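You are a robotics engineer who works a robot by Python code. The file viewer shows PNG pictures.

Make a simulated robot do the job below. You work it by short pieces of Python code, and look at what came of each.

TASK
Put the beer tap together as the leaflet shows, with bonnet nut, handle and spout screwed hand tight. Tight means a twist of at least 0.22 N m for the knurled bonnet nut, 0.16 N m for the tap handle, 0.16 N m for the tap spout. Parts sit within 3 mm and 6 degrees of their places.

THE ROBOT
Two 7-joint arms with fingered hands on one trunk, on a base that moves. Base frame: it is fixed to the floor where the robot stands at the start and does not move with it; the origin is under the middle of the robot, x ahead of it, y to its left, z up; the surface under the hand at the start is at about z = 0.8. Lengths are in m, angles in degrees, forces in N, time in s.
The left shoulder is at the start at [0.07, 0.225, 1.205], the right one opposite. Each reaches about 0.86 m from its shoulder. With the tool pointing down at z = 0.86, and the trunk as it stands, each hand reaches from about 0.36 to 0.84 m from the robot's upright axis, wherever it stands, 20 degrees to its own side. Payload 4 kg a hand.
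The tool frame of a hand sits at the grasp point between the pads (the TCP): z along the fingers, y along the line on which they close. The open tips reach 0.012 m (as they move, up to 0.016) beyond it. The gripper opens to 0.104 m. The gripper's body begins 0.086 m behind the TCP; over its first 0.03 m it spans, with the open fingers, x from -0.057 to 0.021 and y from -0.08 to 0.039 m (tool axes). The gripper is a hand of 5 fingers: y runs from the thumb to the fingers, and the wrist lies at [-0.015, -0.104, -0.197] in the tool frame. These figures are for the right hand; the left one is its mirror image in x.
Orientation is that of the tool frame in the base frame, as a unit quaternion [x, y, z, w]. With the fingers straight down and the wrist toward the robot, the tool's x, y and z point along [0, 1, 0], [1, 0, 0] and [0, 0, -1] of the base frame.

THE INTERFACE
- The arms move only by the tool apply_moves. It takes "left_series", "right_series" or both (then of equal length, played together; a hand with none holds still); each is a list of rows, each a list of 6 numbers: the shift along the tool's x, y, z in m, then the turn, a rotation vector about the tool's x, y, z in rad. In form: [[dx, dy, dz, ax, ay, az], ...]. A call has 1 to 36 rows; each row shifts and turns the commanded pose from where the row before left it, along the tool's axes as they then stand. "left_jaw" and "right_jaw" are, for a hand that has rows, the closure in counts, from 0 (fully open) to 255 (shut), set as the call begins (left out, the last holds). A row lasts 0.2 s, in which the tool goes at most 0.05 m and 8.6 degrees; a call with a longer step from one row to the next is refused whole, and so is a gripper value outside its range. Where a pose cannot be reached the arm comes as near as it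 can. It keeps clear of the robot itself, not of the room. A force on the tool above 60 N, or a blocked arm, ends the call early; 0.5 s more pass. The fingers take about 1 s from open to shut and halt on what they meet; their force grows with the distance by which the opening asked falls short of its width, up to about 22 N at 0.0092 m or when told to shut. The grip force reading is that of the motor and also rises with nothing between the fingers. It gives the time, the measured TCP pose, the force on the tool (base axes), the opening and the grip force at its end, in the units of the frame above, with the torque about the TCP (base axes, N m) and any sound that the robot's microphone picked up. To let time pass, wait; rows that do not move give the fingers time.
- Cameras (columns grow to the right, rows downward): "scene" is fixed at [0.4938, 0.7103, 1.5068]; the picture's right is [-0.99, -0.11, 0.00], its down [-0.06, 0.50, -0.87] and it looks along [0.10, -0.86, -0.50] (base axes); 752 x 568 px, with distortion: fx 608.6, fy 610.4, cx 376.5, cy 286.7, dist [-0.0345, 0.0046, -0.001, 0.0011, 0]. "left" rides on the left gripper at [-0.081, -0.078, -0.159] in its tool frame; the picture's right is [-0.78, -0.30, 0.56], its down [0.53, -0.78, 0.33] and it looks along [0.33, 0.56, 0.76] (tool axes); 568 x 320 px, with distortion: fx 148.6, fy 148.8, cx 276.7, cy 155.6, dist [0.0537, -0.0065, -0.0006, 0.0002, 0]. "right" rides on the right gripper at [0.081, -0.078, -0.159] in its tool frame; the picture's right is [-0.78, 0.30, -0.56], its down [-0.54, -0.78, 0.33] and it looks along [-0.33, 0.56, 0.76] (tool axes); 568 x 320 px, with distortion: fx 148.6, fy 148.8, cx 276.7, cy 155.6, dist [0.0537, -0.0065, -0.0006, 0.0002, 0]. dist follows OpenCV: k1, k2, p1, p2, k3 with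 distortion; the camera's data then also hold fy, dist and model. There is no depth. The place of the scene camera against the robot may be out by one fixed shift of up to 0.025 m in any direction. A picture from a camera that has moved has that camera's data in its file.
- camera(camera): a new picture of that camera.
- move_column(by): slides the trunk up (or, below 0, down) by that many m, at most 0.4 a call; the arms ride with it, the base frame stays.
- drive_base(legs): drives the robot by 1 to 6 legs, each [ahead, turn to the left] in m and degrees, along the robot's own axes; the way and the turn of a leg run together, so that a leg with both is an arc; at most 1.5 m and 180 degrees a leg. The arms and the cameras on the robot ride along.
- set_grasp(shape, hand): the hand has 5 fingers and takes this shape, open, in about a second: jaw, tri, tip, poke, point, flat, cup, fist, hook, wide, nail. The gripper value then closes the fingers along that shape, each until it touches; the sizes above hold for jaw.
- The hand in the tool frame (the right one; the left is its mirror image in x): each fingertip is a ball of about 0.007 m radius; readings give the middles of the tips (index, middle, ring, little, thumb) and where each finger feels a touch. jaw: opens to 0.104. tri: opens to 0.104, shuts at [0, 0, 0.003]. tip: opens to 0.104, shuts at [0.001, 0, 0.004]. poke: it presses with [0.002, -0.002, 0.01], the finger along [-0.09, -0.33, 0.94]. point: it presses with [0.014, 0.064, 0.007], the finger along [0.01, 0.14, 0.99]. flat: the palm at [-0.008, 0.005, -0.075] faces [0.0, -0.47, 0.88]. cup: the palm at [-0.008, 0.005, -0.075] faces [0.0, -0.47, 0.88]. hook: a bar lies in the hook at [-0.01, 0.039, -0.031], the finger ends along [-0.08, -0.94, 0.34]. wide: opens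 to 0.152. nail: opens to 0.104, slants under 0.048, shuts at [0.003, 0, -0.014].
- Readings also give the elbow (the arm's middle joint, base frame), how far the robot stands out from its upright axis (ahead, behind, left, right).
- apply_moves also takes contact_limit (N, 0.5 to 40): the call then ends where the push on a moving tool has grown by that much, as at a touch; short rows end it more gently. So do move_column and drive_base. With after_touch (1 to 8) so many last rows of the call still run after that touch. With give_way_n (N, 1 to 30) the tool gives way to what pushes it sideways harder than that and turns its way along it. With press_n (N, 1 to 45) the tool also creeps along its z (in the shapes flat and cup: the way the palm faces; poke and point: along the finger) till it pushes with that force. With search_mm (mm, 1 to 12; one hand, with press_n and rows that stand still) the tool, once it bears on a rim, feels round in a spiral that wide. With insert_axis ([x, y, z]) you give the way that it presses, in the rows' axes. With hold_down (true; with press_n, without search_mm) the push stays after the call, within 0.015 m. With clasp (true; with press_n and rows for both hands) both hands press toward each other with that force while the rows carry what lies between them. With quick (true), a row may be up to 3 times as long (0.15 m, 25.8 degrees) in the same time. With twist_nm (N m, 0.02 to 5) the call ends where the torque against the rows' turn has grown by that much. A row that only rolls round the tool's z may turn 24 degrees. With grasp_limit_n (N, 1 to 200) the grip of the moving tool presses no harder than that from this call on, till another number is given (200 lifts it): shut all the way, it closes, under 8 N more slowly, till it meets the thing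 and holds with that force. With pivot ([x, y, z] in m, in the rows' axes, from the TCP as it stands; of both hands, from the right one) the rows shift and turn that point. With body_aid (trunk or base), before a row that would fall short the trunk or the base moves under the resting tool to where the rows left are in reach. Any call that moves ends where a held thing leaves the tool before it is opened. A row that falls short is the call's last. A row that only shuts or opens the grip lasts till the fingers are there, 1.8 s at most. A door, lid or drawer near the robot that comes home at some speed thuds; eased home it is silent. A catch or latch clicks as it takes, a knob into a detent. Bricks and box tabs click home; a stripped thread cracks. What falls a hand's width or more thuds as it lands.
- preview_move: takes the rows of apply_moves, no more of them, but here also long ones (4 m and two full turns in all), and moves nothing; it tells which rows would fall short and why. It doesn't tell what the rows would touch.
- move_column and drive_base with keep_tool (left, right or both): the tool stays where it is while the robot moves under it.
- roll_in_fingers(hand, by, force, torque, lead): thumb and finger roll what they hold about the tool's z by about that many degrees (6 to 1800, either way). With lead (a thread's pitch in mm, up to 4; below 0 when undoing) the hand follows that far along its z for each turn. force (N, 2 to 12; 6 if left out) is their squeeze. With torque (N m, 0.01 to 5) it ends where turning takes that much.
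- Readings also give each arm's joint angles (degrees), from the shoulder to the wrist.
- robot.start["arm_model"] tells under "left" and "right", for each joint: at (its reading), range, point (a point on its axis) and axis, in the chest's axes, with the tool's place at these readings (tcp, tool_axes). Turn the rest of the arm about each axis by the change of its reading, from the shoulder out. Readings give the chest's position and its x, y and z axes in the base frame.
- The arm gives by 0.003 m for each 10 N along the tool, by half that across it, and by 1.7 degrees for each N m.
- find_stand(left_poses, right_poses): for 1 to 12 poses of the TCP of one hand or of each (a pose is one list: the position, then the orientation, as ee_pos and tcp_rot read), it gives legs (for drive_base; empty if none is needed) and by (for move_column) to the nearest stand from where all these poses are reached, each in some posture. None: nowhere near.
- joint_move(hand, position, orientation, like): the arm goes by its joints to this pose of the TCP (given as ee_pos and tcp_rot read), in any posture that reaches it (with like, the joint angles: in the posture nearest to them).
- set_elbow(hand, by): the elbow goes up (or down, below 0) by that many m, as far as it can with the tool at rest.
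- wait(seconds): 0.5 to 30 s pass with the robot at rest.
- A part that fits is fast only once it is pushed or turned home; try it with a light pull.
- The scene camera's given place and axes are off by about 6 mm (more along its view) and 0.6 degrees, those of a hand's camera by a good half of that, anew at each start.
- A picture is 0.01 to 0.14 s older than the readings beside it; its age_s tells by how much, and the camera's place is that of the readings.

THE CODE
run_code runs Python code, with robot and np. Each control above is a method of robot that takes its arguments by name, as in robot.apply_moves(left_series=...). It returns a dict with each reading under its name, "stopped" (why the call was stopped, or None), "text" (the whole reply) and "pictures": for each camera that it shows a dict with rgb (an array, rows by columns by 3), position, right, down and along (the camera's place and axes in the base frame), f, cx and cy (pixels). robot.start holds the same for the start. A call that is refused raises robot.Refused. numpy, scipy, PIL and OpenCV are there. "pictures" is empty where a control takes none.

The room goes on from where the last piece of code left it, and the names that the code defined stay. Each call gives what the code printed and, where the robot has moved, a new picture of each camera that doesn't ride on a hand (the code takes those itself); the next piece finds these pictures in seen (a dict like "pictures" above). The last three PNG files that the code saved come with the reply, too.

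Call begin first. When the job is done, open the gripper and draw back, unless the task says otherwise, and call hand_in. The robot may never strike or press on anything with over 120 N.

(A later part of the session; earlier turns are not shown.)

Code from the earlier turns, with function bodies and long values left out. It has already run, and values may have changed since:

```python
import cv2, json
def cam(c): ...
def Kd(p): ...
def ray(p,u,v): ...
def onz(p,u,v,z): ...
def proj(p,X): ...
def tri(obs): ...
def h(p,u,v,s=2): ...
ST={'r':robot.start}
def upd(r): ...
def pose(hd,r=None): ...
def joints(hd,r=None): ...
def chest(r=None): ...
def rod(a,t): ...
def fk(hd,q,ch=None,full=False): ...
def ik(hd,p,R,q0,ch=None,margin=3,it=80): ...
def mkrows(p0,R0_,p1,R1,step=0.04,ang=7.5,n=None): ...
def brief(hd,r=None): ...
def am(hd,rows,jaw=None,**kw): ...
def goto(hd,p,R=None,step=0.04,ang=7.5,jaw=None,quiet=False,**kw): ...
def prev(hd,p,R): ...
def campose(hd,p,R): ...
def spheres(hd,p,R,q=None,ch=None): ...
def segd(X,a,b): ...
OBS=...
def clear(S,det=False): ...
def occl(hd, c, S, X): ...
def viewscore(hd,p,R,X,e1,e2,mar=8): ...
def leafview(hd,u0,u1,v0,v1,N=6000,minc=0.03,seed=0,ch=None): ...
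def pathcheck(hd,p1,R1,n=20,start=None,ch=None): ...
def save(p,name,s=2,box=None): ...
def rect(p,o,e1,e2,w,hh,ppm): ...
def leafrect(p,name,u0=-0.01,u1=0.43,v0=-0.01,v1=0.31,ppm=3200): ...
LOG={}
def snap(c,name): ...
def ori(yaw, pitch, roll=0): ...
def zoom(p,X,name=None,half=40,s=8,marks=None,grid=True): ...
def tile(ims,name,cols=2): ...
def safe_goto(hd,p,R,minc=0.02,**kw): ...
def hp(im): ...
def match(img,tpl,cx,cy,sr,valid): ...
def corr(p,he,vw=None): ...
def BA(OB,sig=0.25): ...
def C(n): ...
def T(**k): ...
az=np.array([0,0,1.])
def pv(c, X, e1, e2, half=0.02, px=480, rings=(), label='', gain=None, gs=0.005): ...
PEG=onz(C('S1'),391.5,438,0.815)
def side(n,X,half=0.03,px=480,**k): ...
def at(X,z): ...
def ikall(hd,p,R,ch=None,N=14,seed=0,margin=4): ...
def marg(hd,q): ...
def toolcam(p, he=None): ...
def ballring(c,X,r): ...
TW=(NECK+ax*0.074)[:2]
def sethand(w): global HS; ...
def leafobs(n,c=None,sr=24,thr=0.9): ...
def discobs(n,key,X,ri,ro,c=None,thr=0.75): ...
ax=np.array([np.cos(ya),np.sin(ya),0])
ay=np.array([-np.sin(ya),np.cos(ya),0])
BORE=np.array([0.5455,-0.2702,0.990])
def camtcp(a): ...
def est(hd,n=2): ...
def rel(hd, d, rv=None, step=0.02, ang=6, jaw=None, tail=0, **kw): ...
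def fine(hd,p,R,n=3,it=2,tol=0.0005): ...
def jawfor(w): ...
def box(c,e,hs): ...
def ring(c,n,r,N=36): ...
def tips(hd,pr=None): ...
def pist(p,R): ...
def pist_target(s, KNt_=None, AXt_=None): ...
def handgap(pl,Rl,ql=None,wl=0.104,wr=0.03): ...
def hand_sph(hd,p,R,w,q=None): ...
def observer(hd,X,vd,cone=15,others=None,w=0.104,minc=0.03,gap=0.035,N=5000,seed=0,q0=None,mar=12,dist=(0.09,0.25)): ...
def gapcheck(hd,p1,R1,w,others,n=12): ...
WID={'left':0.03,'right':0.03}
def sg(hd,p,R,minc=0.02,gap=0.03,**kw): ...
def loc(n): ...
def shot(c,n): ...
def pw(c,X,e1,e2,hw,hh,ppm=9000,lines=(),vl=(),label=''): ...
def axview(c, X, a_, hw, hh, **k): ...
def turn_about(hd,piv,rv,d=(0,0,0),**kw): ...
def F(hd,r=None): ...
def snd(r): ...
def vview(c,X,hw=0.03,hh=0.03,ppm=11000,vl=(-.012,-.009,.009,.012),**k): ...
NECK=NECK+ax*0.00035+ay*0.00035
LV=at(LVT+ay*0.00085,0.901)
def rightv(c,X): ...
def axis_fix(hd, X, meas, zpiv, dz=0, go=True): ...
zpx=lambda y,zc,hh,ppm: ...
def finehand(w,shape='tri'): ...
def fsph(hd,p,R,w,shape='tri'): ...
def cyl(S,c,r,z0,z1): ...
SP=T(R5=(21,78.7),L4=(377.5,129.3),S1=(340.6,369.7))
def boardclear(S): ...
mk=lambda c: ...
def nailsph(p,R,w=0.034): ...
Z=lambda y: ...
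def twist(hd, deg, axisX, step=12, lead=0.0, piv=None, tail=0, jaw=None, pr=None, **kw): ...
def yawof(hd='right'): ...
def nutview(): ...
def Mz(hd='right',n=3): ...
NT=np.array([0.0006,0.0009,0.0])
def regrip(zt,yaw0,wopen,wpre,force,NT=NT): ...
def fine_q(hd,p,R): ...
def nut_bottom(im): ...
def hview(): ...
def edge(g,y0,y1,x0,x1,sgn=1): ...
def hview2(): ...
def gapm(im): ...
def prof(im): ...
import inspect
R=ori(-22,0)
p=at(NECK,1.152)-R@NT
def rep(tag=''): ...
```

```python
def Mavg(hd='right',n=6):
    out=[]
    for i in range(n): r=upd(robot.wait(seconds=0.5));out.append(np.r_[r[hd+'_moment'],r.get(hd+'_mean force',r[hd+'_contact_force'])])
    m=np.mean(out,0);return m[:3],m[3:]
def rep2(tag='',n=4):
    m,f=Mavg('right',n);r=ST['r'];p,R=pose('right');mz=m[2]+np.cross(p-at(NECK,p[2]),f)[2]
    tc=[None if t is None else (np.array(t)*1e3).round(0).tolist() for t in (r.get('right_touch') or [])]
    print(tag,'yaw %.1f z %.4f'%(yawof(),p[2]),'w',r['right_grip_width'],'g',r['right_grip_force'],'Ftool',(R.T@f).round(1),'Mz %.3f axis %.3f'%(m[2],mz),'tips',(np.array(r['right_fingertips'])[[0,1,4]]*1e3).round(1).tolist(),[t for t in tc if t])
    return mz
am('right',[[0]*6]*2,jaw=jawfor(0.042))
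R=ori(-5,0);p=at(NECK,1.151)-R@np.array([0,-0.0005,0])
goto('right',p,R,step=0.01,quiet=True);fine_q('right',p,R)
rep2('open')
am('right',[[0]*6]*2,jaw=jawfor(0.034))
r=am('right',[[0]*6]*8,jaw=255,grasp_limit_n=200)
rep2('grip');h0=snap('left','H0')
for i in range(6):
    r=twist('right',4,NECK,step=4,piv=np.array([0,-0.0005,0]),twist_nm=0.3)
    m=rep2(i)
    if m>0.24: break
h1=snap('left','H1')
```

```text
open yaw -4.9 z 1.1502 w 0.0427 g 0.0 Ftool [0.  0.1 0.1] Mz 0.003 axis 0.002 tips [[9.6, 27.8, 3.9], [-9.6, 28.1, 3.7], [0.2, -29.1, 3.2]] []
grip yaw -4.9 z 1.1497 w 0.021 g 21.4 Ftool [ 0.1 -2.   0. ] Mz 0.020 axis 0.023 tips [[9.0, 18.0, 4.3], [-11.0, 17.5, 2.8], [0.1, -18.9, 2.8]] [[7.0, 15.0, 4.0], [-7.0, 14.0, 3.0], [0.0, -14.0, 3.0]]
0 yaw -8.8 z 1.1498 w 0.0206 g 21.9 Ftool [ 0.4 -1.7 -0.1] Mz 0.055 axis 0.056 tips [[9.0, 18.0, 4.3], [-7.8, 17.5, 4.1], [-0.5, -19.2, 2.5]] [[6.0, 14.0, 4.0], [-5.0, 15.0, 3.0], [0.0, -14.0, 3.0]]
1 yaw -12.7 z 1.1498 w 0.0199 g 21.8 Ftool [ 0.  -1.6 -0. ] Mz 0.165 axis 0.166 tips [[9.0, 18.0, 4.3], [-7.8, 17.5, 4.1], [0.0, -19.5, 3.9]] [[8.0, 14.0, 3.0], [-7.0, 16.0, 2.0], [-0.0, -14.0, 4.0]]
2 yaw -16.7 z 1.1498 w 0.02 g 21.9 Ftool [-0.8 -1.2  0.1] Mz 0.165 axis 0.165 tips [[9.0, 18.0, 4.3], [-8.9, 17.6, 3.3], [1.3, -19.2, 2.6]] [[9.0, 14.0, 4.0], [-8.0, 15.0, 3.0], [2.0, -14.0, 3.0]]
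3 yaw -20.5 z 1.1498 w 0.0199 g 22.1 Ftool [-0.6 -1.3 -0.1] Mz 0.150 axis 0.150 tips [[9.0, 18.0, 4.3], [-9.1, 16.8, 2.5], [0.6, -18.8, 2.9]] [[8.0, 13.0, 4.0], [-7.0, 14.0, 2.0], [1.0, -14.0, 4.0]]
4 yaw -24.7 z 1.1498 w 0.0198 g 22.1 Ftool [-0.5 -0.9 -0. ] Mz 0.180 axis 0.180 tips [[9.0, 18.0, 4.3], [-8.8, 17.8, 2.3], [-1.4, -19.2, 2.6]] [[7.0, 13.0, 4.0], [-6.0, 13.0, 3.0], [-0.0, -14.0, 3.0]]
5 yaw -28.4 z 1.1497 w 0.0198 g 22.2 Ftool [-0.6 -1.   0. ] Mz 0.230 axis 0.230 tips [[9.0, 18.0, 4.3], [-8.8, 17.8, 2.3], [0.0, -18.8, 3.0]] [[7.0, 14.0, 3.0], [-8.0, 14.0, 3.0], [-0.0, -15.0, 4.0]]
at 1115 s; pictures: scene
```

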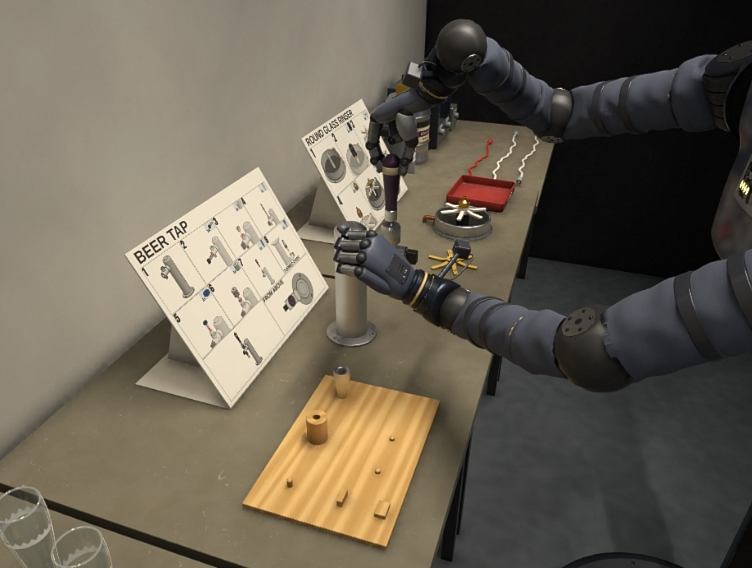

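```python
m=rep2('hold',10)
for i in range(6):
    if m>0.235: break
    r=twist('right',4,NECK,step=4,piv=np.array([0,-0.0005,0]),twist_nm=0.3);print(snd(r))
    m=rep2(i,6)
h2=snap('left','H2')
X=at(NECK,1.055)
tile([zoom(LOG[k],X,half=30,s=8) for k in('H0','H1','H2')],'a.png',3)
```

```text
hold yaw -28.7 z 1.1495 w 0.0199 g 22.4 Ftool [-2.  -0.2  0.1] Mz 0.119 axis 0.120 tips [[9.6, 17.9, 3.2], [-8.9, 17.1, 2.9], [0.7, -18.5, 3.6]] [[9.0, 14.0, 3.0], [-7.0, 13.0, 2.0], [1.0, -14.0, 3.0]]
[]
0 yaw -32.8 z 1.1494 w 0.0204 g 21.4 Ftool [-0.8  0.2 -0. ] Mz 0.140 axis 0.141 tips [[10.1, 17.4, 4.0], [-9.2, 17.5, 2.9], [0.7, -19.2, 2.8]] [[8.0, 14.0, 3.0], [-6.0, 13.0, 3.0], [0.0, -15.0, 3.0]]
[]
1 yaw -36.8 z 1.1504 w 0.0204 g 22.6 Ftool [-0.2 -0.8  0.1] Mz 0.188 axis 0.188 tips [[10.0, 17.3, 3.3], [-8.6, 18.0, 3.1], [0.5, -19.1, 3.5]] [[8.0, 14.0, 3.0], [-5.0, 14.0, 3.0], [1.0, -15.0, 3.0]]
[]
2 yaw -40.7 z 1.1511 w 0.0202 g 22.4 Ftool [-0.1 -1.2  0.6] Mz 0.167 axis 0.166 tips [[9.3, 17.3, 2.4], [-8.6, 18.0, 3.1], [2.1, -19.3, 2.7]] [[9.0, 14.0, 2.0], [-6.0, 14.0, 3.0], [1.0, -14.0, 3.0]]
[]
3 yaw -44.5 z 1.1513 w 0.0203 g 22.2 Ftool [ 1.  -0.8  0.3] Mz 0.162 axis 0.162 tips [[7.9, 17.1, 3.0], [-7.8, 18.0, 4.4], [1.0, -20.3, 2.3]] [[8.0, 14.0, 2.0], [-6.0, 15.0, 4.0], [1.0, -15.0, 3.0]]
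[]
4 yaw -48.7 z 1.1518 w 0.0204 g 21.9 Ftool [ 1.6 -0.5 -0.1] Mz 0.112 axis 0.112 tips [[9.3, 16.5, 2.6], [-9.1, 18.2, 3.7], [1.2, -19.2, 2.6]] [[7.0, 13.0, 3.0], [-7.0, 14.0, 3.0], [1.0, -15.0, 3.0]]
[]
5 yaw -52.8 z 1.1527 w 0.0189 g 21.7 Ftool [ 2.2 -0.3  0. ] Mz 0.135 axis 0.137 tips [[8.8, 16.4, 4.2], [-8.8, 18.7, 4.0], [-0.5, -18.3, 2.7]] [[7.0, 13.0, 3.0], [-7.0, 14.0, 3.0], [-0.0, -15.0, 3.0]]
at 1150 s; pictures: scene, a.png
```

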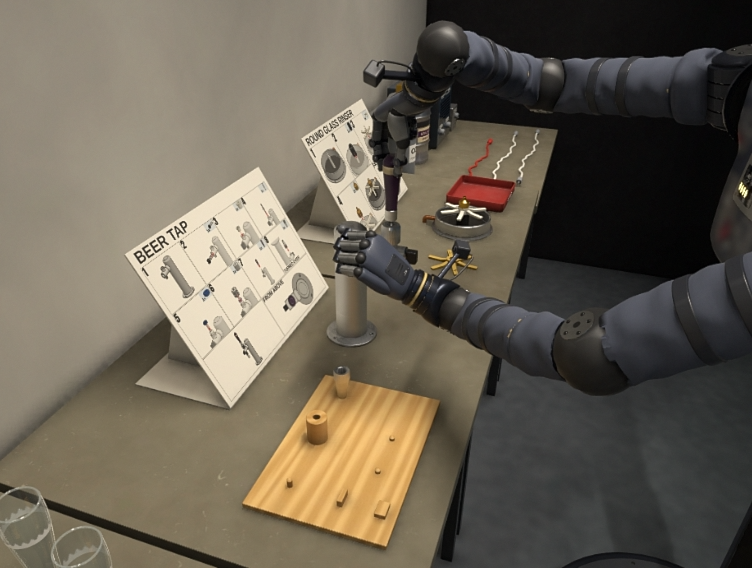

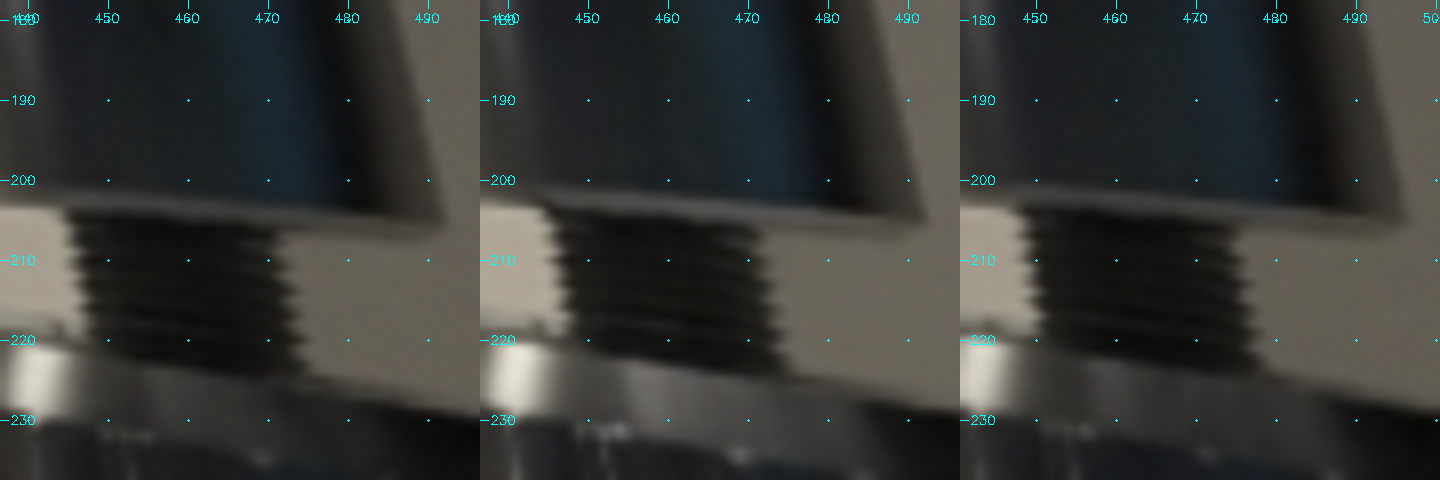

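```python
import time
am('right',[[0]*6]*3,jaw=jawfor(0.046))
M=[]
for i in range(24): r=upd(robot.wait(seconds=0.5));M.append(r['right_moment'])
M=np.array(M);print(M[:,2],M.mean(0).round(3),M.std(0).round(3),'lag1',np.corrcoef(M[1:,2],M[:-1,2])[0,1].round(2))
h3=snap('left','H3')
def shift(a,b,box,d0=(0,0)):
    x0,y0,x1,y1=box;A=cv2.cvtColor(a['rgb'],cv2.COLOR_RGB2GRAY).astype(np.float32);B=cv2.cvtColor(b['rgb'],cv2.COLOR_RGB2GRAY).astype(np.float32)
    W=np.array([[1,0,x0+d0[0]],[0,1,y0+d0[1]]],np.float32)
    cc,W=cv2.findTransformECC(A[y0:y1,x0:x1].copy(),B,W,cv2.MOTION_TRANSLATION,(3,200,1e-6),None,1);return (W[:,2]-[x0,y0]).round(2),round(cc,3)
for k,d0 in(('H1',(0,0)),('H2',(3,0)),('H3',(3,0))):
    print(k,'ferrule',shift(LOG['H0'],LOG[k],(476,192,500,214),d0),'stem',shift(LOG['H0'],LOG[k],(464,210,482,222),d0),'nut',shift(LOG['H0'],LOG[k],(480,220,530,250),d0))
```

```text
[-0.01  0.   -0.03 -0.01 -0.02 -0.05  0.01  0.01  0.02 -0.02  0.02 -0.02 -0.05 -0.03 -0.02  0.01  0.   -0.01 -0.01  0.    0.02 -0.01 -0.01 -0.03] [-0.002  0.008 -0.01 ] [0.018 0.019 0.019] lag1 0.14
H1 ferrule (array([-0.03, -0.57]), 0.997) stem (array([0.14, 0.47]), 0.99) nut (array([ 0.51, -0.32]), 0.994)
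H2 ferrule (array([ 4.12, -0.61]), 0.998) stem (array([3.53, 0.16]), 0.993) nut (array([ 3.25, -0.65]), 0.996)
H3 ferrule (array([1.32, 0.05]), 0.999) stem (array([ 0.8 , -0.25]), 0.999) nut (array([ 0.96, -0.1 ]), 0.996)
at 1165 s; pictures: scene
```

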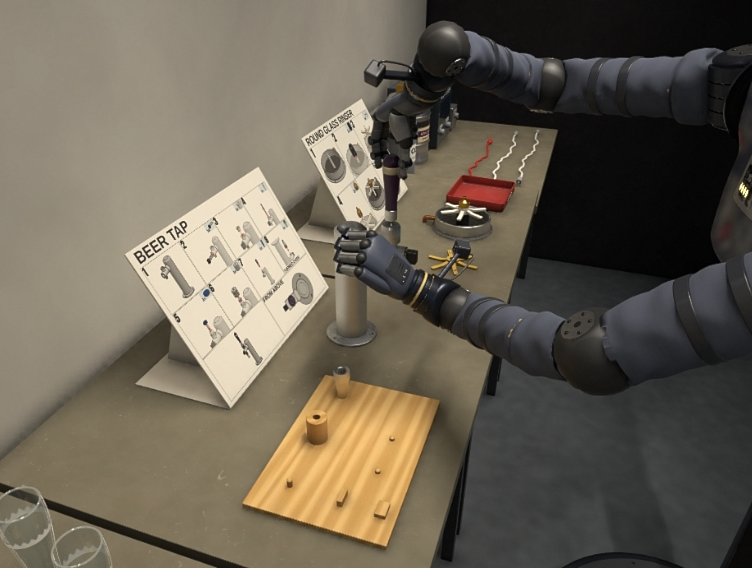

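```python
PV=np.array([0,-0.0005,0])
def rep3(n=4):
    m,f=Mavg('right',n);p,R=pose('right');return round(yawof(),1),round(m[2]+np.cross(p-at(NECK,p[2]),f)[2],3),(R.T@f).round(1).tolist()
for y0 in(0,-8):
    am('right',[[0]*6]*2,jaw=jawfor(0.046))
    twist('right',yawof()-y0,NECK,step=8,piv=PV)
    R=ori(y0,0);p=at(NECK,1.150)-R@PV
    goto('right',p,R,step=0.01,quiet=True);fine_q('right',p,R)
    am('right',[[0]*6]*2,jaw=jawfor(0.034))
    r=am('right',[[0]*6]*8,jaw=255,grasp_limit_n=200)
    print('grip',rep3())
    for i in range(9):
        r=twist('right',3,NECK,step=3,piv=PV,twist_nm=0.3);o=rep3();print(o,snd(r))
        if o[1]>0.25 or np.linalg.norm(o[2])>4.5: break
am('right',[[0]*6]*3,jaw=jawfor(0.046))
h4=snap('left','H4')
for k,d0 in(('H4',(1,0)),):
    print(k,'ferrule',shift(LOG['H0'],LOG[k],(476,192,500,214),d0),'stem',shift(LOG['H0'],LOG[k],(464,210,482,222),d0),'nut',shift(LOG['H0'],LOG[k],(480,220,530,250),d0))
```

```text
grip (np.float64(0.3), np.float64(0.043), [0.7, -1.4, 0.1])
(np.float64(-2.8), np.float64(0.058), [0.2, -1.7, 0.1]) []
(np.float64(-5.4), np.float64(0.153), [0.2, -1.1, -0.1]) []
(np.float64(-8.9), np.float64(0.17), [-0.6, -0.7, 0.1]) []
(np.float64(-11.4), np.float64(0.132), [-1.5, -0.8, -0.0]) []
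(np.float64(-14.5), np.float64(0.094), [-2.9, -1.0, -0.0]) []
(np.float64(-17.5), np.float64(0.13), [-2.9, -0.4, -0.1]) []
(np.float64(-20.4), np.float64(0.16), [-1.7, -0.8, -0.0]) []
(np.float64(-23.5), np.float64(0.172), [-1.8, -0.4, 0.3]) []
(np.float64(-26.5), np.float64(0.182), [-1.5, -0.6, 0.1]) []
grip (np.float64(-7.9), np.float64(0.043), [0.7, -0.4, -0.0])
(np.float64(-10.7), np.float64(0.121), [0.8, -0.3, 0.0]) []
(np.float64(-13.5), np.float64(0.151), [0.7, 0.2, 0.1]) []
(np.float64(-16.5), np.float64(0.144), [-0.1, -0.4, -0.0]) []
(np.float64(-19.6), np.float64(0.141), [-0.1, -0.9, -0.0]) []
(np.float64(-22.4), np.float64(0.168), [-0.9, -0.5, 0.1]) []
(np.float64(-25.6), np.float64(0.221), [-1.0, -0.4, 0.0]) []
(np.float64(-28.5), np.float64(0.223), [-1.8, -0.2, 0.1]) []
(np.float64(-31.4), np.float64(0.217), [-1.1, 0.4, 0.1]) []
(np.float64(-34.5), np.float64(0.216), [-1.7, 0.9, -0.2]) []
H4 ferrule (array([ 0.09, -0.27]), 0.999) stem (array([0.04, 0.18]), 0.991) nut (array([ 1.2 , -0.18]), 0.994)
at 1241 s; pictures: scene
```

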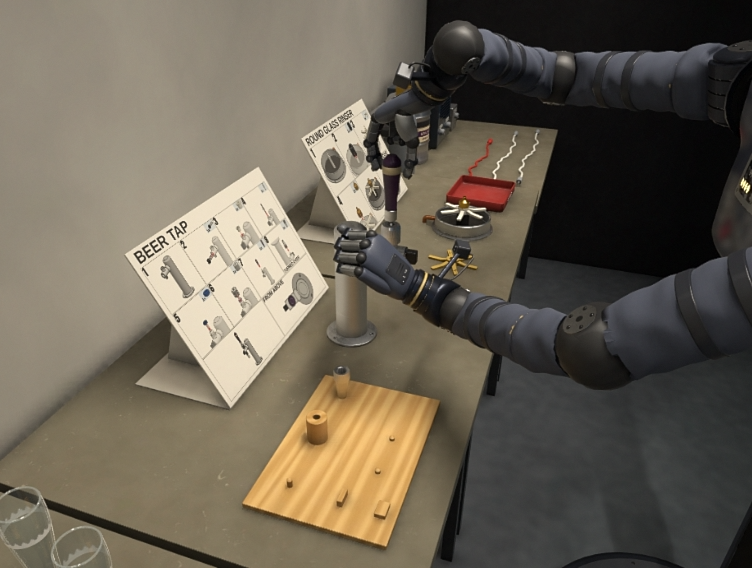

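```python
rel('right',[0,0,0.07],step=0.015,contact_limit=6)
OBS['handle']=(at(NECK,1.05),at(NECK,1.157),0.016)
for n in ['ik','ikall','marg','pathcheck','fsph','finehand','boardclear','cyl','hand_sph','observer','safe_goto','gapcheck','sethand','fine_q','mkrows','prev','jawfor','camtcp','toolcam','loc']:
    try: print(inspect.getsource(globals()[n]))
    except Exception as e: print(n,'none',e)
print(OBS,WID)
print(robot.start['arm_model']['right'])
```

```text
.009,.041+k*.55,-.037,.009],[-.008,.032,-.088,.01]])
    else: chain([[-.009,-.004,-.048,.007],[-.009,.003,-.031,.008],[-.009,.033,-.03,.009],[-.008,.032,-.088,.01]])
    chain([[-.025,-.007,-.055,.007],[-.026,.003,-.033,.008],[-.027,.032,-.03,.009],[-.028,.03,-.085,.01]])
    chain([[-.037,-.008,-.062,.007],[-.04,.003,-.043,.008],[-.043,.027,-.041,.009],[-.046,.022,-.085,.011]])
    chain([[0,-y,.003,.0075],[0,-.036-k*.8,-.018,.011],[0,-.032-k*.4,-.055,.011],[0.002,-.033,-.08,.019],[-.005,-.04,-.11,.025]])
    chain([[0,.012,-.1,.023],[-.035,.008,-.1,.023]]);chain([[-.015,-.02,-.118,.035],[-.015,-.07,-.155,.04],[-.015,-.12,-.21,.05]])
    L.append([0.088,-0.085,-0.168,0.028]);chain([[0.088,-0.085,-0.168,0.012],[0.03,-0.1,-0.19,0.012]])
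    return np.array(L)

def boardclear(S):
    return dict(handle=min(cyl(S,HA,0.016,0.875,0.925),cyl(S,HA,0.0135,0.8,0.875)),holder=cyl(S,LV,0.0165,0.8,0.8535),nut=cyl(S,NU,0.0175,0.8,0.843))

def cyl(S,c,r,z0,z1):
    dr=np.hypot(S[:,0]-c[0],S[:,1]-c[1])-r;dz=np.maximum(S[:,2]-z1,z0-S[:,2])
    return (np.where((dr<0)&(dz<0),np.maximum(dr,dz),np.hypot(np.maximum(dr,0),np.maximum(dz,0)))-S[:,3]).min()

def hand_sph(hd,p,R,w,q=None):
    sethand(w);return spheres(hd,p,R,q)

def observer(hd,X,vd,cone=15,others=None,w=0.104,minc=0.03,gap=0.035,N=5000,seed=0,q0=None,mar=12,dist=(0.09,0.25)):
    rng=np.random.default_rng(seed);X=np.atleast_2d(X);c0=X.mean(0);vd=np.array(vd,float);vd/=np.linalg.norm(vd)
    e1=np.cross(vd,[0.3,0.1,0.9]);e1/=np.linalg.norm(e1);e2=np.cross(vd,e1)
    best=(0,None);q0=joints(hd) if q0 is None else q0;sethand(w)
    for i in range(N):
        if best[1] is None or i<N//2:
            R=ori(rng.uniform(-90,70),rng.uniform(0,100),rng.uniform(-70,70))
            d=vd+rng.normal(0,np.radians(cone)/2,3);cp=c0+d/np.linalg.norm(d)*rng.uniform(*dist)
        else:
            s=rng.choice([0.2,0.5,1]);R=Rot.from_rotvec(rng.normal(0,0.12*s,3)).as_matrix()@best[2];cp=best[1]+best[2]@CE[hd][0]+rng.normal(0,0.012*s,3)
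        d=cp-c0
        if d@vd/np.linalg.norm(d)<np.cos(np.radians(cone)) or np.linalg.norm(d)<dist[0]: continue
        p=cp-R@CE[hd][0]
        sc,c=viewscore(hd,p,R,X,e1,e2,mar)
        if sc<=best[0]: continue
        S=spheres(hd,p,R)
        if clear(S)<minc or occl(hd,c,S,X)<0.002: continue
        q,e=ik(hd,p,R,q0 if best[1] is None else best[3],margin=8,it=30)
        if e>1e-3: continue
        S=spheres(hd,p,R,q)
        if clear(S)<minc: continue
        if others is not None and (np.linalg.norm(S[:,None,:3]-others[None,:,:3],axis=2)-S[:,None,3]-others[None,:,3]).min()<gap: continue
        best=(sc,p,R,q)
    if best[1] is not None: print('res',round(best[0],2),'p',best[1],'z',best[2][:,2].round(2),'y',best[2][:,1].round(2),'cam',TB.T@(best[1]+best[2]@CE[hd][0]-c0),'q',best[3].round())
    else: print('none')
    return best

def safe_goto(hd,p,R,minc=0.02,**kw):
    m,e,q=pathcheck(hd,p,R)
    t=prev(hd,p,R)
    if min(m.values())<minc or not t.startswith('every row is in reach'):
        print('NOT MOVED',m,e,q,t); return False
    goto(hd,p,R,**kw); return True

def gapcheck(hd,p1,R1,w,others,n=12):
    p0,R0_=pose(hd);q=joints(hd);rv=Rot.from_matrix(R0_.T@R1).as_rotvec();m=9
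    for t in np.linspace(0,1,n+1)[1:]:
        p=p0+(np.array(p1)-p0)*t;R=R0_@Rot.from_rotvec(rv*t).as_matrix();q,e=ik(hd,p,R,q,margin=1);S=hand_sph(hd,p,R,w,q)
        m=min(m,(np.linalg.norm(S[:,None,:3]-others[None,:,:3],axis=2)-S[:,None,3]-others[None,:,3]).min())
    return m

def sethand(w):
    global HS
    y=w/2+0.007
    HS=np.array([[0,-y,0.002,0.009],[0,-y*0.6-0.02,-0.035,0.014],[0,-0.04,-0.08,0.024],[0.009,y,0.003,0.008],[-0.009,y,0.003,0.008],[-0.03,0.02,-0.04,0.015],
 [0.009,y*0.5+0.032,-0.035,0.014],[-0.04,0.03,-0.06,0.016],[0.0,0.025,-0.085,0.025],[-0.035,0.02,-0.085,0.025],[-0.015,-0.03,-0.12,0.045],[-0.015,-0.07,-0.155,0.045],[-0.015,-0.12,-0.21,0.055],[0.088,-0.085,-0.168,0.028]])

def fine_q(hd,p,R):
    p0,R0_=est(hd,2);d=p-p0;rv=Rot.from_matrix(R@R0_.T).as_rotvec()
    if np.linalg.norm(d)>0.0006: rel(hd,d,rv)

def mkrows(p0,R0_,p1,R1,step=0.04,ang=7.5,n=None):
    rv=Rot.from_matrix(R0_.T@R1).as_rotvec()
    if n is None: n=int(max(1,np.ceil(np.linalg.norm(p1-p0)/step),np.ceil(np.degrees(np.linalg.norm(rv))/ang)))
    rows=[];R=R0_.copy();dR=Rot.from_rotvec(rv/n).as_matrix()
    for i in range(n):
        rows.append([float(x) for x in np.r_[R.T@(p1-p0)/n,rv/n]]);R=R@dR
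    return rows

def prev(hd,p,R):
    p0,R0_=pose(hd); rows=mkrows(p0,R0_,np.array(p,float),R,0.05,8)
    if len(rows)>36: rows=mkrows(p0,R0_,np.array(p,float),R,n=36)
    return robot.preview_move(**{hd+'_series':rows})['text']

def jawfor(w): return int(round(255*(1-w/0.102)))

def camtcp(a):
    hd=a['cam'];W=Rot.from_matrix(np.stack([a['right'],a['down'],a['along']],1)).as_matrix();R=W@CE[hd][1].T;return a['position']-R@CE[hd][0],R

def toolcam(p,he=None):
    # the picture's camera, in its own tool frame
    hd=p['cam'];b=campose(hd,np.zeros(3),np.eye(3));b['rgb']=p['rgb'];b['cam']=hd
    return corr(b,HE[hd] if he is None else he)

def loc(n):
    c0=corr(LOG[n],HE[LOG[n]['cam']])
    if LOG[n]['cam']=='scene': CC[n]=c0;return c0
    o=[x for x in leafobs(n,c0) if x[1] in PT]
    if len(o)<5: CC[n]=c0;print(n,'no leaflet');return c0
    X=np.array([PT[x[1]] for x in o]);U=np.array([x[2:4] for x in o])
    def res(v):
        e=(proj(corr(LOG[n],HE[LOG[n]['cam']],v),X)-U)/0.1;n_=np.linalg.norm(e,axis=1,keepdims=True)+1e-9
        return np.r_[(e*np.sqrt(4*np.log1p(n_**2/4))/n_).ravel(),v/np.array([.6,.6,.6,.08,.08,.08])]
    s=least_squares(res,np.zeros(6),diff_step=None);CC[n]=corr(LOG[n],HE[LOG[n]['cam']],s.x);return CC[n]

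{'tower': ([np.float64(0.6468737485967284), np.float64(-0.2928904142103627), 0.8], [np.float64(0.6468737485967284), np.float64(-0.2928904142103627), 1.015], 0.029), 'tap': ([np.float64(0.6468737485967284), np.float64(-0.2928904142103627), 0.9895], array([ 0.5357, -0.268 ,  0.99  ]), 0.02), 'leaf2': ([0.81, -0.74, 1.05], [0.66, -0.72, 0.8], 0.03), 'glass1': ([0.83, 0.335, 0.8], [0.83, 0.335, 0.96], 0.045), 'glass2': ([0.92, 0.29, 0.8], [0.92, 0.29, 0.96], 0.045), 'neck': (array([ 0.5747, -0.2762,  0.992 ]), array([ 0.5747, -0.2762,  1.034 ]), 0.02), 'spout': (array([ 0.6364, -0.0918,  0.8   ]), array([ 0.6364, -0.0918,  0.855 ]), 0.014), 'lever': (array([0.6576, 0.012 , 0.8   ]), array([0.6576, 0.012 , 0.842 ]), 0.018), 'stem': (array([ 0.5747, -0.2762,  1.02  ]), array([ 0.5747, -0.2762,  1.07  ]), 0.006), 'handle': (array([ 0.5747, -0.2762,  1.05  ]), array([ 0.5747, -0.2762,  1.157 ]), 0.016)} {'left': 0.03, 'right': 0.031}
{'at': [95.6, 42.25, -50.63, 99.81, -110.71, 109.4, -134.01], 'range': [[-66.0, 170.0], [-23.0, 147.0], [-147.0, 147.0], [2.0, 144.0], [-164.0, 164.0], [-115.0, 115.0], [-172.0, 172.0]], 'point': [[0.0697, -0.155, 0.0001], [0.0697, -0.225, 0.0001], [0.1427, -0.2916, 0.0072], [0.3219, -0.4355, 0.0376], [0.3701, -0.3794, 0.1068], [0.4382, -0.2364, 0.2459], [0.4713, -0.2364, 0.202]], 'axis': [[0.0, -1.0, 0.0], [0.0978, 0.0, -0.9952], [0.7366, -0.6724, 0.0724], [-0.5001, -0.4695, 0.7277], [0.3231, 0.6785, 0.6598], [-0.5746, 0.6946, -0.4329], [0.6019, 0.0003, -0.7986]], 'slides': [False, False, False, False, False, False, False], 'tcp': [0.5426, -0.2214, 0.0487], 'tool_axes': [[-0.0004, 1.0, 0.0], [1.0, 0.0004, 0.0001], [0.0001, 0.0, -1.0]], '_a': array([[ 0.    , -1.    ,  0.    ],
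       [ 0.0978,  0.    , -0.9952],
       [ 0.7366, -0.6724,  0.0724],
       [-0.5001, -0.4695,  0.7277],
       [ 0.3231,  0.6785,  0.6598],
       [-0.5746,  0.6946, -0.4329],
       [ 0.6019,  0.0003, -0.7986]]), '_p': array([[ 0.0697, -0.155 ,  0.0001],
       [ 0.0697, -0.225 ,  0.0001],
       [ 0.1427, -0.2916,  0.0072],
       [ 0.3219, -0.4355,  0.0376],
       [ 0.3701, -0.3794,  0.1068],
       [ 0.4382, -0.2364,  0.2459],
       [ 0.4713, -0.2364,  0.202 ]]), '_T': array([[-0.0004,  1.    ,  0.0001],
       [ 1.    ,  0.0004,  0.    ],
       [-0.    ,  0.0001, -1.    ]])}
at 1244 s; pictures: scene
```

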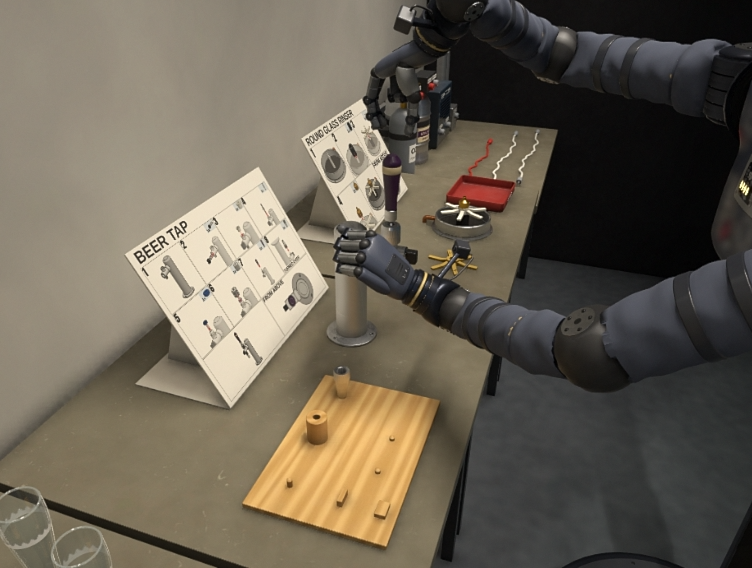

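```python
OUT=at(BORE+ax*0.0175,0.960)
def side(hd,yaw,tilt=0): return ori(yaw,90-tilt,90 if hd=='right' else -90)
print(side('right',0).round(2),side('left',0).round(2))
t0=time.time()
for hd,yaws in(('right',range(-45,121,15)),('left',range(-135,31,15))):
  print(hd,list(yaws))
  for chz in(1.11,1.21,1.31):
    for sh in((0,0),(0,-0.2)):
      ch=(np.array([sh[0],sh[1],chz]),np.eye(3));row=[]
      for y in yaws:
        R=side(hd,y,0);p=at(OUT,0.950);qs=ikall(hd,p,R,ch,N=8)
        row.append(int(max([marg(hd,q) for q in qs],default=-1)))
      print(chz,sh,row)
print(time.time()-t0)
for hd,yaws in(('right',range(-45,121,15)),('left',range(-135,31,15))):
  row=[]
  for y in yaws:
    S=fsph(hd,at(OUT,0.950),side(hd,y,0),0.04,'tri');row.append((y,round(cyl(S,TW,0.0275,0.8,1.04)*1e3),round(((segd(S[:,:3],BORE,BORE+ax*0.08)-0.0155-S[:,3]).min())*1e3),round(((segd(S[:,:3],BORE,BORE-ax*0.02)-0.011-S[:,3]).min())*1e3)))
  print(hd,row)
```

```text
[[ 0.  0.  1.]
 [ 0. -1.  0.]
 [ 1.  0. -0.]] [[-0.  0.  1.]
 [ 0.  1.  0.]
 [-1.  0. -0.]]
right [-45, -30, -15, 0, 15, 30, 45, 60, 75, 90, 105, 120]
1.11 (0, 0) [4, 4, 4, 7, 15, 18, 22, 31, 37, 19, 11, 9]
1.11 (0, -0.2) [-1, -1, 4, 4, 8, 19, 20, 22, 30, 40, 25, 15]
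1.21 (0, 0) [5, 4, 4, 12, 26, 31, 35, 44, 41, 22, 13, 12]
1.21 (0, -0.2) [-1, -1, 4, 4, 14, 28, 31, 36, 43, 45, 25, 16]
1.31 (0, 0) [5, 4, 8, 17, 29, 41, 47, 55, 42, 27, 15, -1]
1.31 (0, -0.2) [-1, -1, 4, 10, 20, 32, 41, 41, 58, 40, 26, 20]
left [-135, -120, -105, -90, -75, -60, -45, -30, -15, 0, 15, 30]
1.11 (0, 0) [-1, 15, 24, 22, 14, 13, 4, -1, -1, -1, -1, -1]
1.11 (0, -0.2) [17, 27, 40, 42, 19, 23, 24, 19, 7, 4, -1, -1]
1.21 (0, 0) [-1, 6, 18, 21, 18, 11, -1, -1, -1, -1, -1, -1]
1.21 (0, -0.2) [15, 25, 37, 53, 39, 29, 29, 25, 13, 5, -1, -1]
1.31 (0, 0) [-1, -1, -1, 12, 10, 4, -1, -1, -1, -1, -1, -1]
1.31 (0, -0.2) [-1, 22, 34, 45, 39, 40, 33, 24, 13, -1, -1, -1]
40.91801857948303
right [(-45, 38, 16, 15), (-30, 44, 19, 21), (-15, 52, 19, 27), (0, 46, 18, 26), (15, 39, 16, 22), (30, 33, 13, 20), (45, 28, 10, 19), (60, 24, 9, 19), (75, 17, 8, 20), (90, 9, 7, 22), (105, -2, 6, 23), (120, -12, 5, 25)]
left [(-135, -5, 6, 23), (-120, 5, 7, 22), (-105, 15, 8, 21), (-90, 21, 9, 19), (-75, 27, 10, 18), (-60, 31, 12, 19), (-45, 37, 15, 21), (-30, 44, 17, 25), (-15, 51, 18, 28), (0, 47, 19, 23), (15, 40, 17, 17), (30, 33, 15, 13)]
at 1244 s; pictures: none, as the robot has not moved
```

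```python
def sweep(yaws,z=0.950,tilt=0,w=0.04):
    L=[];q=None;Q=[]
    qs=ikall('right',at(OUT,z),side('right',45,tilt),N=12);q45=max(qs,key=lambda q:marg('right',q))
    for seq in([y for y in yaws if y>=45],[y for y in yaws if y<45][::-1]):
        q=q45
        for y in seq:
            R=side('right',y,tilt);q,e=ik('right',at(OUT,z),R,q,margin=5);L.append(hand_sph('right',at(OUT,z),R,w,q));Q.append((y,q.round(),round(e,4)))
    return np.vstack(L),sorted(Q,key=lambda a:a[0])
SW,Q=sweep(list(range(-15,91,15)))
for a in Q: print(a)
print([q.round() for q in ikall('right',at(OUT,.95),side('right',45,0),N=12)])
XO=np.array([at(OUT,z)+ax*s for z in(0.935,0.978) for s in(-0.016,0.016)])
VO=observer('left',XO,ay+az*0.02,cone=10,others=SW,w=0.03,minc=0.03,gap=0.03,N=4000,seed=1,dist=(0.08,0.2))
```

```text
(-15, array([  20.,   22.,  -56.,   82.,  -59.,  -98., -167.]), np.float64(0.0001))
(0, array([  11.,   28.,  -49.,   90.,  -65.,  -80., -167.]), np.float64(0.0))
(15, array([  -4.,   24.,  -26.,   94.,  -79.,  -49., -167.]), np.float64(0.0001))
(30, array([  -8.,   26.,  -17.,   94.,  -90.,  -27., -155.]), np.float64(0.0002))
(45, array([  -1.,   42.,  -30.,   90., -105.,  -26., -124.]), np.float64(0.0))
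(60, array([  14.,   53.,  -51.,   81., -126.,  -32.,  -91.]), np.float64(0.0))
(75, array([  29.,   55.,  -68.,   69., -146.,  -44.,  -65.]), np.float64(0.0002))
(90, array([  42.,   49.,  -81.,   52., -159.,  -61.,  -49.]), np.float64(0.0001))
[array([  47.,   56., -105.,   90.,  109.,   61.,   57.]), array([  -7.,   30.,  -13.,   90., -138.,  -14., -103.]), array([   8.,   50.,  -47.,   90.,  -93.,  -36., -127.]), array([ -8.,  24.,  -5.,  90.,   4.,  11., 108.]), array([  -8.,   26.,   -8.,   90., -160.,  -11.,  -85.]), array([  -1.,   42.,  -30.,   90., -105.,  -26., -124.]), array([  -6.,   33.,  -17.,   90., -126.,  -16., -112.]), array([  31.,   57.,  -82.,   90.,  -78.,  -52., -126.]), array([  44.,   56., -101.,   90.,  -72.,  -60., -123.]), array([ -8.,  20.,  -1.,  90., 160., -11., -51.]), array([ -8.,  24.,  -5.,  90.,   6.,  11., 107.]), array([ -8.,  24.,  -5.,  90.,   6.,  11., 107.])]
none
at 1244 s; pictures: none, as the robot has not moved
```

```python
CH0=list(ST['r']['chest position'])
def sweep(yaws,z=0.950,tilt=0,w=0.04,q45=(20,52,-65,90,95,45,55)):
    L=[];Q=[]
    q45,e=ik('right',at(OUT,z),side('right',45,tilt),np.array(q45,float),margin=5)
    for seq in([y for y in yaws if y>=45],[y for y in yaws if y<45][::-1]):
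        q=q45
        for y in seq:
            R=side('right',y,tilt);q,e=ik('right',at(OUT,z),R,q,margin=5);L.append(hand_sph('right',at(OUT,z),R,w,q));Q.append((y,q.round(),round(e,4)))
    return np.vstack(L),sorted(Q,key=lambda a:a[0])
res={}
try:
  for chz in(1.21,1.27):
    ST['r']['chest position']=[0.0005,0,chz]
    SW,Q=sweep(list(range(0,91,15)))
    for a in Q: print(a)
    for seed in(1,2):
        res[chz,seed]=observer('left',XO,ay+az*0.1,cone=22,others=SW,w=0.03,minc=0.025,gap=0.025,N=5000,seed=seed,dist=(0.08,0.25))
finally: ST['r']['chest position']=CH0
```

```text
(0, array([ 21.,  38., -56., 108., 128.,  92.,   2.]), np.float64(0.0))
(15, array([ 19.,  49., -58., 113., 130.,  76.,   9.]), np.float64(0.0))
(30, array([ 19.,  59., -59., 112., 127.,  59.,  20.]), np.float64(0.0))
(45, array([ 21.,  65., -59., 108., 114.,  41.,  37.]), np.float64(0.0))
(60, array([ 24.,  68., -60., 100.,  82.,  29.,  72.]), np.float64(0.0))
(75, array([ 39.,  68., -74.,  89.,  44.,  35., 112.]), np.float64(0.0001))
(90, array([ 51.,  63., -85.,  74.,  23.,  50., 135.]), np.float64(0.0002))
res 1.71 p [ 0.6932 -0.2488  1.0466] z [ 0.74 -0.65 -0.16] y [-0.29 -0.53  0.8 ] cam [-0.041   0.12    0.0071] q [ 57. -14. -53.  35.  -5.  35.   6.]
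res 1.61 p [ 0.4878 -0.2863  1.0806] z [ 0.04 -1.    0.05] y [-0.97 -0.03  0.23] cam [-0.0546  0.1349  0.019 ] q [  85.  -15. -121.   37. -143.  -80.  164.]
(0, array([ 16.,  34., -55.,  98., 122.,  87.,   9.]), np.float64(0.0))
(15, array([ 15.,  44., -57., 102., 122.,  73.,  16.]), np.float64(0.0))
(30, array([ 16.,  53., -60., 102., 117.,  57.,  27.]), np.float64(0.0))
(45, array([ 19.,  59., -62.,  98., 103.,  43.,  47.]), np.float64(0.0))
(60, array([ 26.,  62., -68.,  90.,  74.,  36.,  78.]), np.float64(0.0))
(75, array([ 39.,  61., -80.,  78.,  46.,  42., 110.]), np.float64(0.0))
(90, array([ 49.,  56., -90.,  62.,  28.,  57., 129.]), np.float64(0.0))
res 1.27 p [ 0.6237 -0.2226  1.136 ] z [ 0.55 -0.83  0.1 ] y [-0.77 -0.46  0.44] cam [-0.0348  0.1905  0.0576] q [  84.   -5. -124.   44. -116.  -65.  152.]
res 1.51 p [ 0.4915 -0.2786  1.0878] z [ 0.05 -1.    0.03] y [-0.98 -0.05  0.18] cam [-0.0508  0.1468  0.0324] q [  77.  -15. -115.   31. -156.  -81.  163.]
at 1244 s; pictures: none, as the robot has not moved
```

```python
WID['right']=0.046
ok=sg('left',np.array([0.62,-0.05,1.07]),pose('left')[1],quiet=True) and sg('left',np.array([0.55,0.15,1.10]),ori(-10,40),quiet=True) and sg('left',np.array([0.52,0.40,1.14]),ori(-10,25))
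print(ok)
if ok: ok=sg('right',np.array([0.46,-0.17,1.23]),ori(0,15))
if ok:
    r=upd(robot.move_column(by=-0.10));print(snd(r),chest()[0]);brief('left');brief('right')
```

```text
left t 1249.7 pos [0.5211 0.4017 1.1398] F [0.2, -0.4, 0.1] M [0.04, -0.02, 0.0] w 0.0001 gf 0.0 q [72.2, 95.3, -80.6, 119.3, 55.1, -23.9, 36.9] stop None
   err mm [ 1.1  1.7 -0.2] deg 0.15
True
right t 1251.5 pos [ 0.4594 -0.1698  1.2302] F [0.0, -0.7, 0.2] M [-0.02, -0.01, 0.0] w 0.0465 gf 0.0 q [83.1, 53.3, -61.9, 140.6, 52.1, -99.5, 75.2] stop None
   err mm [-0.6  0.2  0.2] deg 0.26
[] [-0.0016 -0.0001  1.2126]
left t 1253.2 pos [0.5211 0.4001 1.0412] F [0.3, -0.6, -0.7] M [-0.02, 0.0, -0.02] w 0.0001 gf 0.1 q [79.0, 95.3, -86.9, 119.3, 55.7, -24.6, 35.8] stop None
right t 1253.2 pos [ 0.4596 -0.1682  1.1313] F [-0.7, -0.2, -0.1] M [0.02, 0.02, 0.03] w 0.0465 gf 0.0 q [83.5, 53.1, -62.2, 140.4, 52.3, -99.4, 75.4] stop None
at 1253 s; pictures: scene
```

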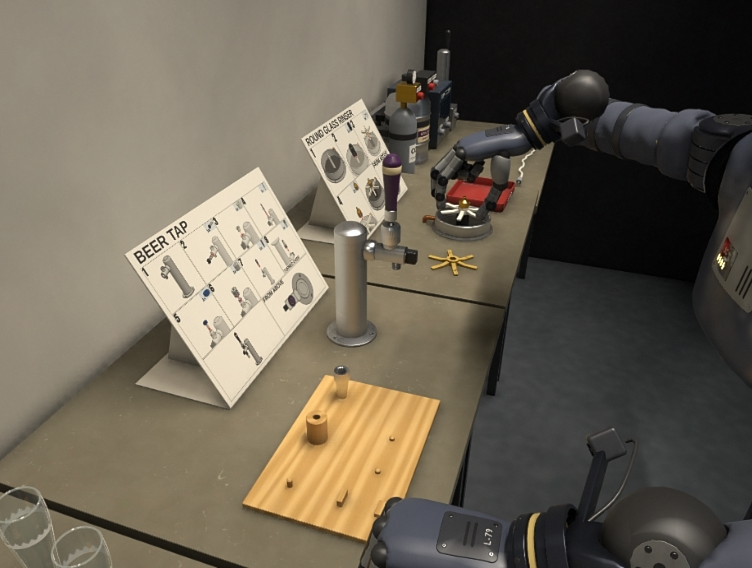

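```python
cs=shot('scene','S71')
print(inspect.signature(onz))
PEG=[onz(cs,u,0.812) for u in[(392,440),(377,473),(290,486),(342,501),(380,511)]];print(np.round(PEG,3))
print('board corners',np.round([onz(cs,u,0.81) for u in[(325,375),(440,400),(243,503)]],3))
QS=np.array([21,65,-59,108,114,41,37.])
for tilt in(10,15,20,25):
  for y in(15,30,45,60):
    R=side('right',y,tilt);p=at(SP,0.8545)-R@np.array([0,0,0.003])
    q,e=ik('right',p,R,QS,margin=5);S=fsph('right',p,R,0.045,'tri');A=hand_sph('right',p,R,0.045,q)
    print(tilt,y,'e %.4f'%e,q.round(),'board mm %.1f'%((S[:,2]-S[:,3]-0.81).min()*1e3),'arm low %.3f'%((A[14:,2]-A[14:,3]).min()),'pegs',[round(cyl(S,g,0.005,0.8,0.822)*1e3) for g in PEG[:2]],'holder',round(cyl(S,LV,0.0165,0.8,0.8535)*1e3),'tap',round(min(clear(A,True)[k] for k in('tap','tower','neck'))*1e3))
for tilt in(0,10,15,20,25):
  row=[]
  for y in(-10,10,30,50,70,85):
    R=side('right',y,tilt);S=fsph('right',at(OUT,0.953)-R@np.array([0,0,0.003]),R,0.026,'tri');row.append((y,round(cyl(S,TW,0.0275,0.8,1.04)*1e3),round(((segd(S[:,:3],BORE,BORE+ax*0.08)-0.0155-S[:,3]).min())*1e3),round(((segd(S[:,:3],BORE,BORE-ax*0.02)-0.011-S[:,3]).min())*1e3)))
  print(tilt,row)
```

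```text
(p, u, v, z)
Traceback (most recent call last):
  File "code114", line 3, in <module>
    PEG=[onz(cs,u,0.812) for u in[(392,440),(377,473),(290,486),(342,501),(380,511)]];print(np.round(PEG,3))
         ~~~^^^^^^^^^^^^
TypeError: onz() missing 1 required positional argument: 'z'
at 1253 s; pictures: none, as the robot has not moved
```

```python
PEG=[onz(cs,*u,0.812) for u in[(392,440),(377,473),(290,486),(342,501),(380,511)]];print(np.round(PEG,3))
print('board corners',np.round([onz(cs,*u,0.81) for u in[(325,375),(440,400),(243,503)]],3))
QS=np.array([21,65,-59,108,114,41,37.])
for tilt in(10,15,20,25):
  for y in(15,30,45,60):
    R=side('right',y,tilt);p=at(SP,0.8545)-R@np.array([0,0,0.003])
    q,e=ik('right',p,R,QS,margin=5);S=fsph('right',p,R,0.045,'tri');A=hand_sph('right',p,R,0.045,q)
    print(tilt,y,'e %.4f'%e,q.round(),'board mm %.1f'%((S[:,2]-S[:,3]-0.81).min()*1e3),'arm low %.3f'%((A[14:,2]-A[14:,3]).min()),'pegs',[round(cyl(S,g,0.005,0.8,0.822)*1e3) for g in PEG[:2]],'holder',round(cyl(S,LV,0.0165,0.8,0.8535)*1e3),'tap',round(min(clear(A,True)[k] for k in('tap','tower','neck'))*1e3))
for tilt in(0,10,15,20,25):
  row=[]
  for y in(-10,10,30,50,70,85):
    R=side('right',y,tilt);S=fsph('right',at(OUT,0.953)-R@np.array([0,0,0.003]),R,0.026,'tri');row.append((y,round(cyl(S,TW,0.0275,0.8,1.04)*1e3),round(((segd(S[:,:3],BORE,BORE+ax*0.08)-0.0155-S[:,3]).min())*1e3),round(((segd(S[:,:3],BORE,BORE-ax*0.02)-0.011-S[:,3]).min())*1e3)))
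  print(tilt,row)
```

```text
[[0.541 0.004 0.812]
 [0.557 0.073 0.812]
 [0.677 0.112 0.812]
 [0.6   0.129 0.812]
 [0.546 0.14  0.812]]
board corners [[ 0.674 -0.142  0.81 ]
 [ 0.47  -0.101  0.81 ]
 [ 0.735  0.148  0.81 ]]
10 15 e 0.0000 [ 29.  14. -64.  79. 129.  77.   0.] board mm 0.8 arm low 0.815 pegs [67, 127] holder 56 tap 108
10 30 e 0.0000 [ 29.  24. -66.  86. 130.  61.   2.] board mm 0.8 arm low 0.815 pegs [82, 134] holder 62 tap 101
10 45 e 0.0001 [ 31.  31. -67.  87. 128.  43.   7.] board mm 0.8 arm low 0.815 pegs [87, 143] holder 69 tap 80
10 60 e 0.0000 [ 33.  36. -67.  83. 114.  24.  22.] board mm 0.8 arm low 0.815 pegs [96, 150] holder 76 tap 54
15 15 e 0.0000 [ 31.  15. -65.  82. 135.  79.  -6.] board mm 5.4 arm low 0.832 pegs [72, 129] holder 56 tap 108
15 30 e 0.0001 [ 31.  25. -67.  88. 138.  63.  -5.] board mm 5.4 arm low 0.832 pegs [83, 135] holder 62 tap 101
15 45 e 0.0000 [ 34.  33. -69.  90. 138.  45.  -2.] board mm 5.4 arm low 0.832 pegs [88, 143] holder 69 tap 81
15 60 e 0.0000 [ 37.  38. -70.  86. 130.  25.   7.] board mm 5.4 arm low 0.832 pegs [96, 150] holder 76 tap 58
20 15 e 0.0001 [ 33.  16. -66.  84. 141.  81. -11.] board mm 10.1 arm low 0.849 pegs [77, 129] holder 56 tap 108
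20 30 e 0.0000 [ 34.  25. -68.  90. 145.  66. -12.] board mm 10.1 arm low 0.849 pegs [84, 135] holder 62 tap 102
20 45 e 0.0000 [ 37.  34. -71.  92. 147.  48. -10.] board mm 10.1 arm low 0.849 pegs [89, 143] holder 69 tap 82
20 60 e 0.0001 [ 42.  39. -75.  88. 143.  28.  -4.] board mm 10.1 arm low 0.849 pegs [97, 150] holder 76 tap 54
25 15 e 0.0000 [ 35.  16. -67.  86. 148.  84. -16.] board mm 15.1 arm low 0.866 pegs [83, 130] holder 56 tap 108
25 30 e 0.0000 [ 36.  26. -69.  92. 152.  69. -17.] board mm 15.1 arm low 0.866 pegs [84, 135] holder 62 tap 102
25 45 e 0.0000 [ 40.  34. -73.  94. 155.  51. -17.] board mm 15.1 arm low 0.866 pegs [89, 144] holder 69 tap 83
25 60 e 0.0000 [ 46.  40. -80.  90. 155.  31. -13.] board mm 15.1 arm low 0.866 pegs [97, 150] holder 76 tap 45
0 [(-10, 52, 12, 21), (10, 45, 11, 19), (30, 39, 9, 16), (50, 34, 7, 15), (70, 25, 6, 18), (85, 18, 5, 19)]
10 [(-10, 51, 12, 20), (10, 44, 11, 13), (30, 38, 9, 10), (50, 33, 7, 12), (70, 26, 5, 15), (85, 18, 3, 17)]
15 [(-10, 50, 12, 17), (10, 43, 11, 10), (30, 37, 9, 7), (50, 33, 7, 10), (70, 25, 4, 13), (85, 18, 2, 17)]
20 [(-10, 49, 13, 15), (10, 42, 11, 6), (30, 36, 9, 5), (50, 32, 6, 7), (70, 25, 4, 12), (85, 17, 0, 15)]
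25 [(-10, 49, 13, 12), (10, 42, 10, 3), (30, 36, 8, 1), (50, 32, 6, 4), (70, 24, 2, 10), (85, 17, -2, 14)]
at 1253 s; pictures: none, as the robot has not moved
```

```python
TILT=16
pA=np.array([0.47,-0.06,1.13]);RA=ori(10,15)
print(pathcheck('right',pA,RA),prev('right',pA,RA))
qA=pathcheck('right',pA,RA)[2]
pB=np.array([0.52,-0.06,1.05]);RB=side('right',35,TILT)
qB,e=ik('right',pB,RB,np.array([35,35,-67,100,130,55,0.]),margin=5);print(qB.round(),e)
for t in np.linspace(0,1,11):
    q=qA+(qB-qA)*t;p,R=fk('right',q);print(p.round(3),'clear %.3f'%clear(hand_sph('right',p,R,0.046,q)))
```

```text
({'leaf': 0.412, 'table': 0.299, 'tower': 0.196, 'tap': 0.153, 'leaf2': 0.48, 'glass1': 0.482, 'glass2': 0.515, 'neck': 0.141, 'spout': 0.29, 'lever': 0.313, 'stem': 0.136, 'handle': 0.099}, np.float64(0.0001), array([  86.,   34.,  -68.,  133.,   48., -100.,   76.])) every row is in reach
right fingertips at the last pose, as now bent (base frame): [[0.499, -0.048, 1.133], [0.502, -0.066, 1.133], [0.454, -0.09, 1.181], [0.453, -0.101, 1.187], [0.441, -0.067, 1.118]]
[ 38.  30. -65. 132. 154.  92. -32.] 8.05083660338501e-05
[ 0.467 -0.058  1.13 ] clear 0.169
[0.413 0.009 1.097] clear 0.163
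[0.349 0.063 1.096] clear 0.161
[0.294 0.1   1.129] clear 0.161
[0.267 0.118 1.183] clear 0.164
[0.277 0.118 1.242] clear 0.164
[0.325 0.102 1.282] clear 0.162
[0.395 0.072 1.285] clear 0.163
[0.467 0.033 1.242] clear 0.143
[ 0.515 -0.012  1.158] clear 0.124
[ 0.52 -0.06  1.05] clear 0.107
at 1253 s; pictures: scene
```

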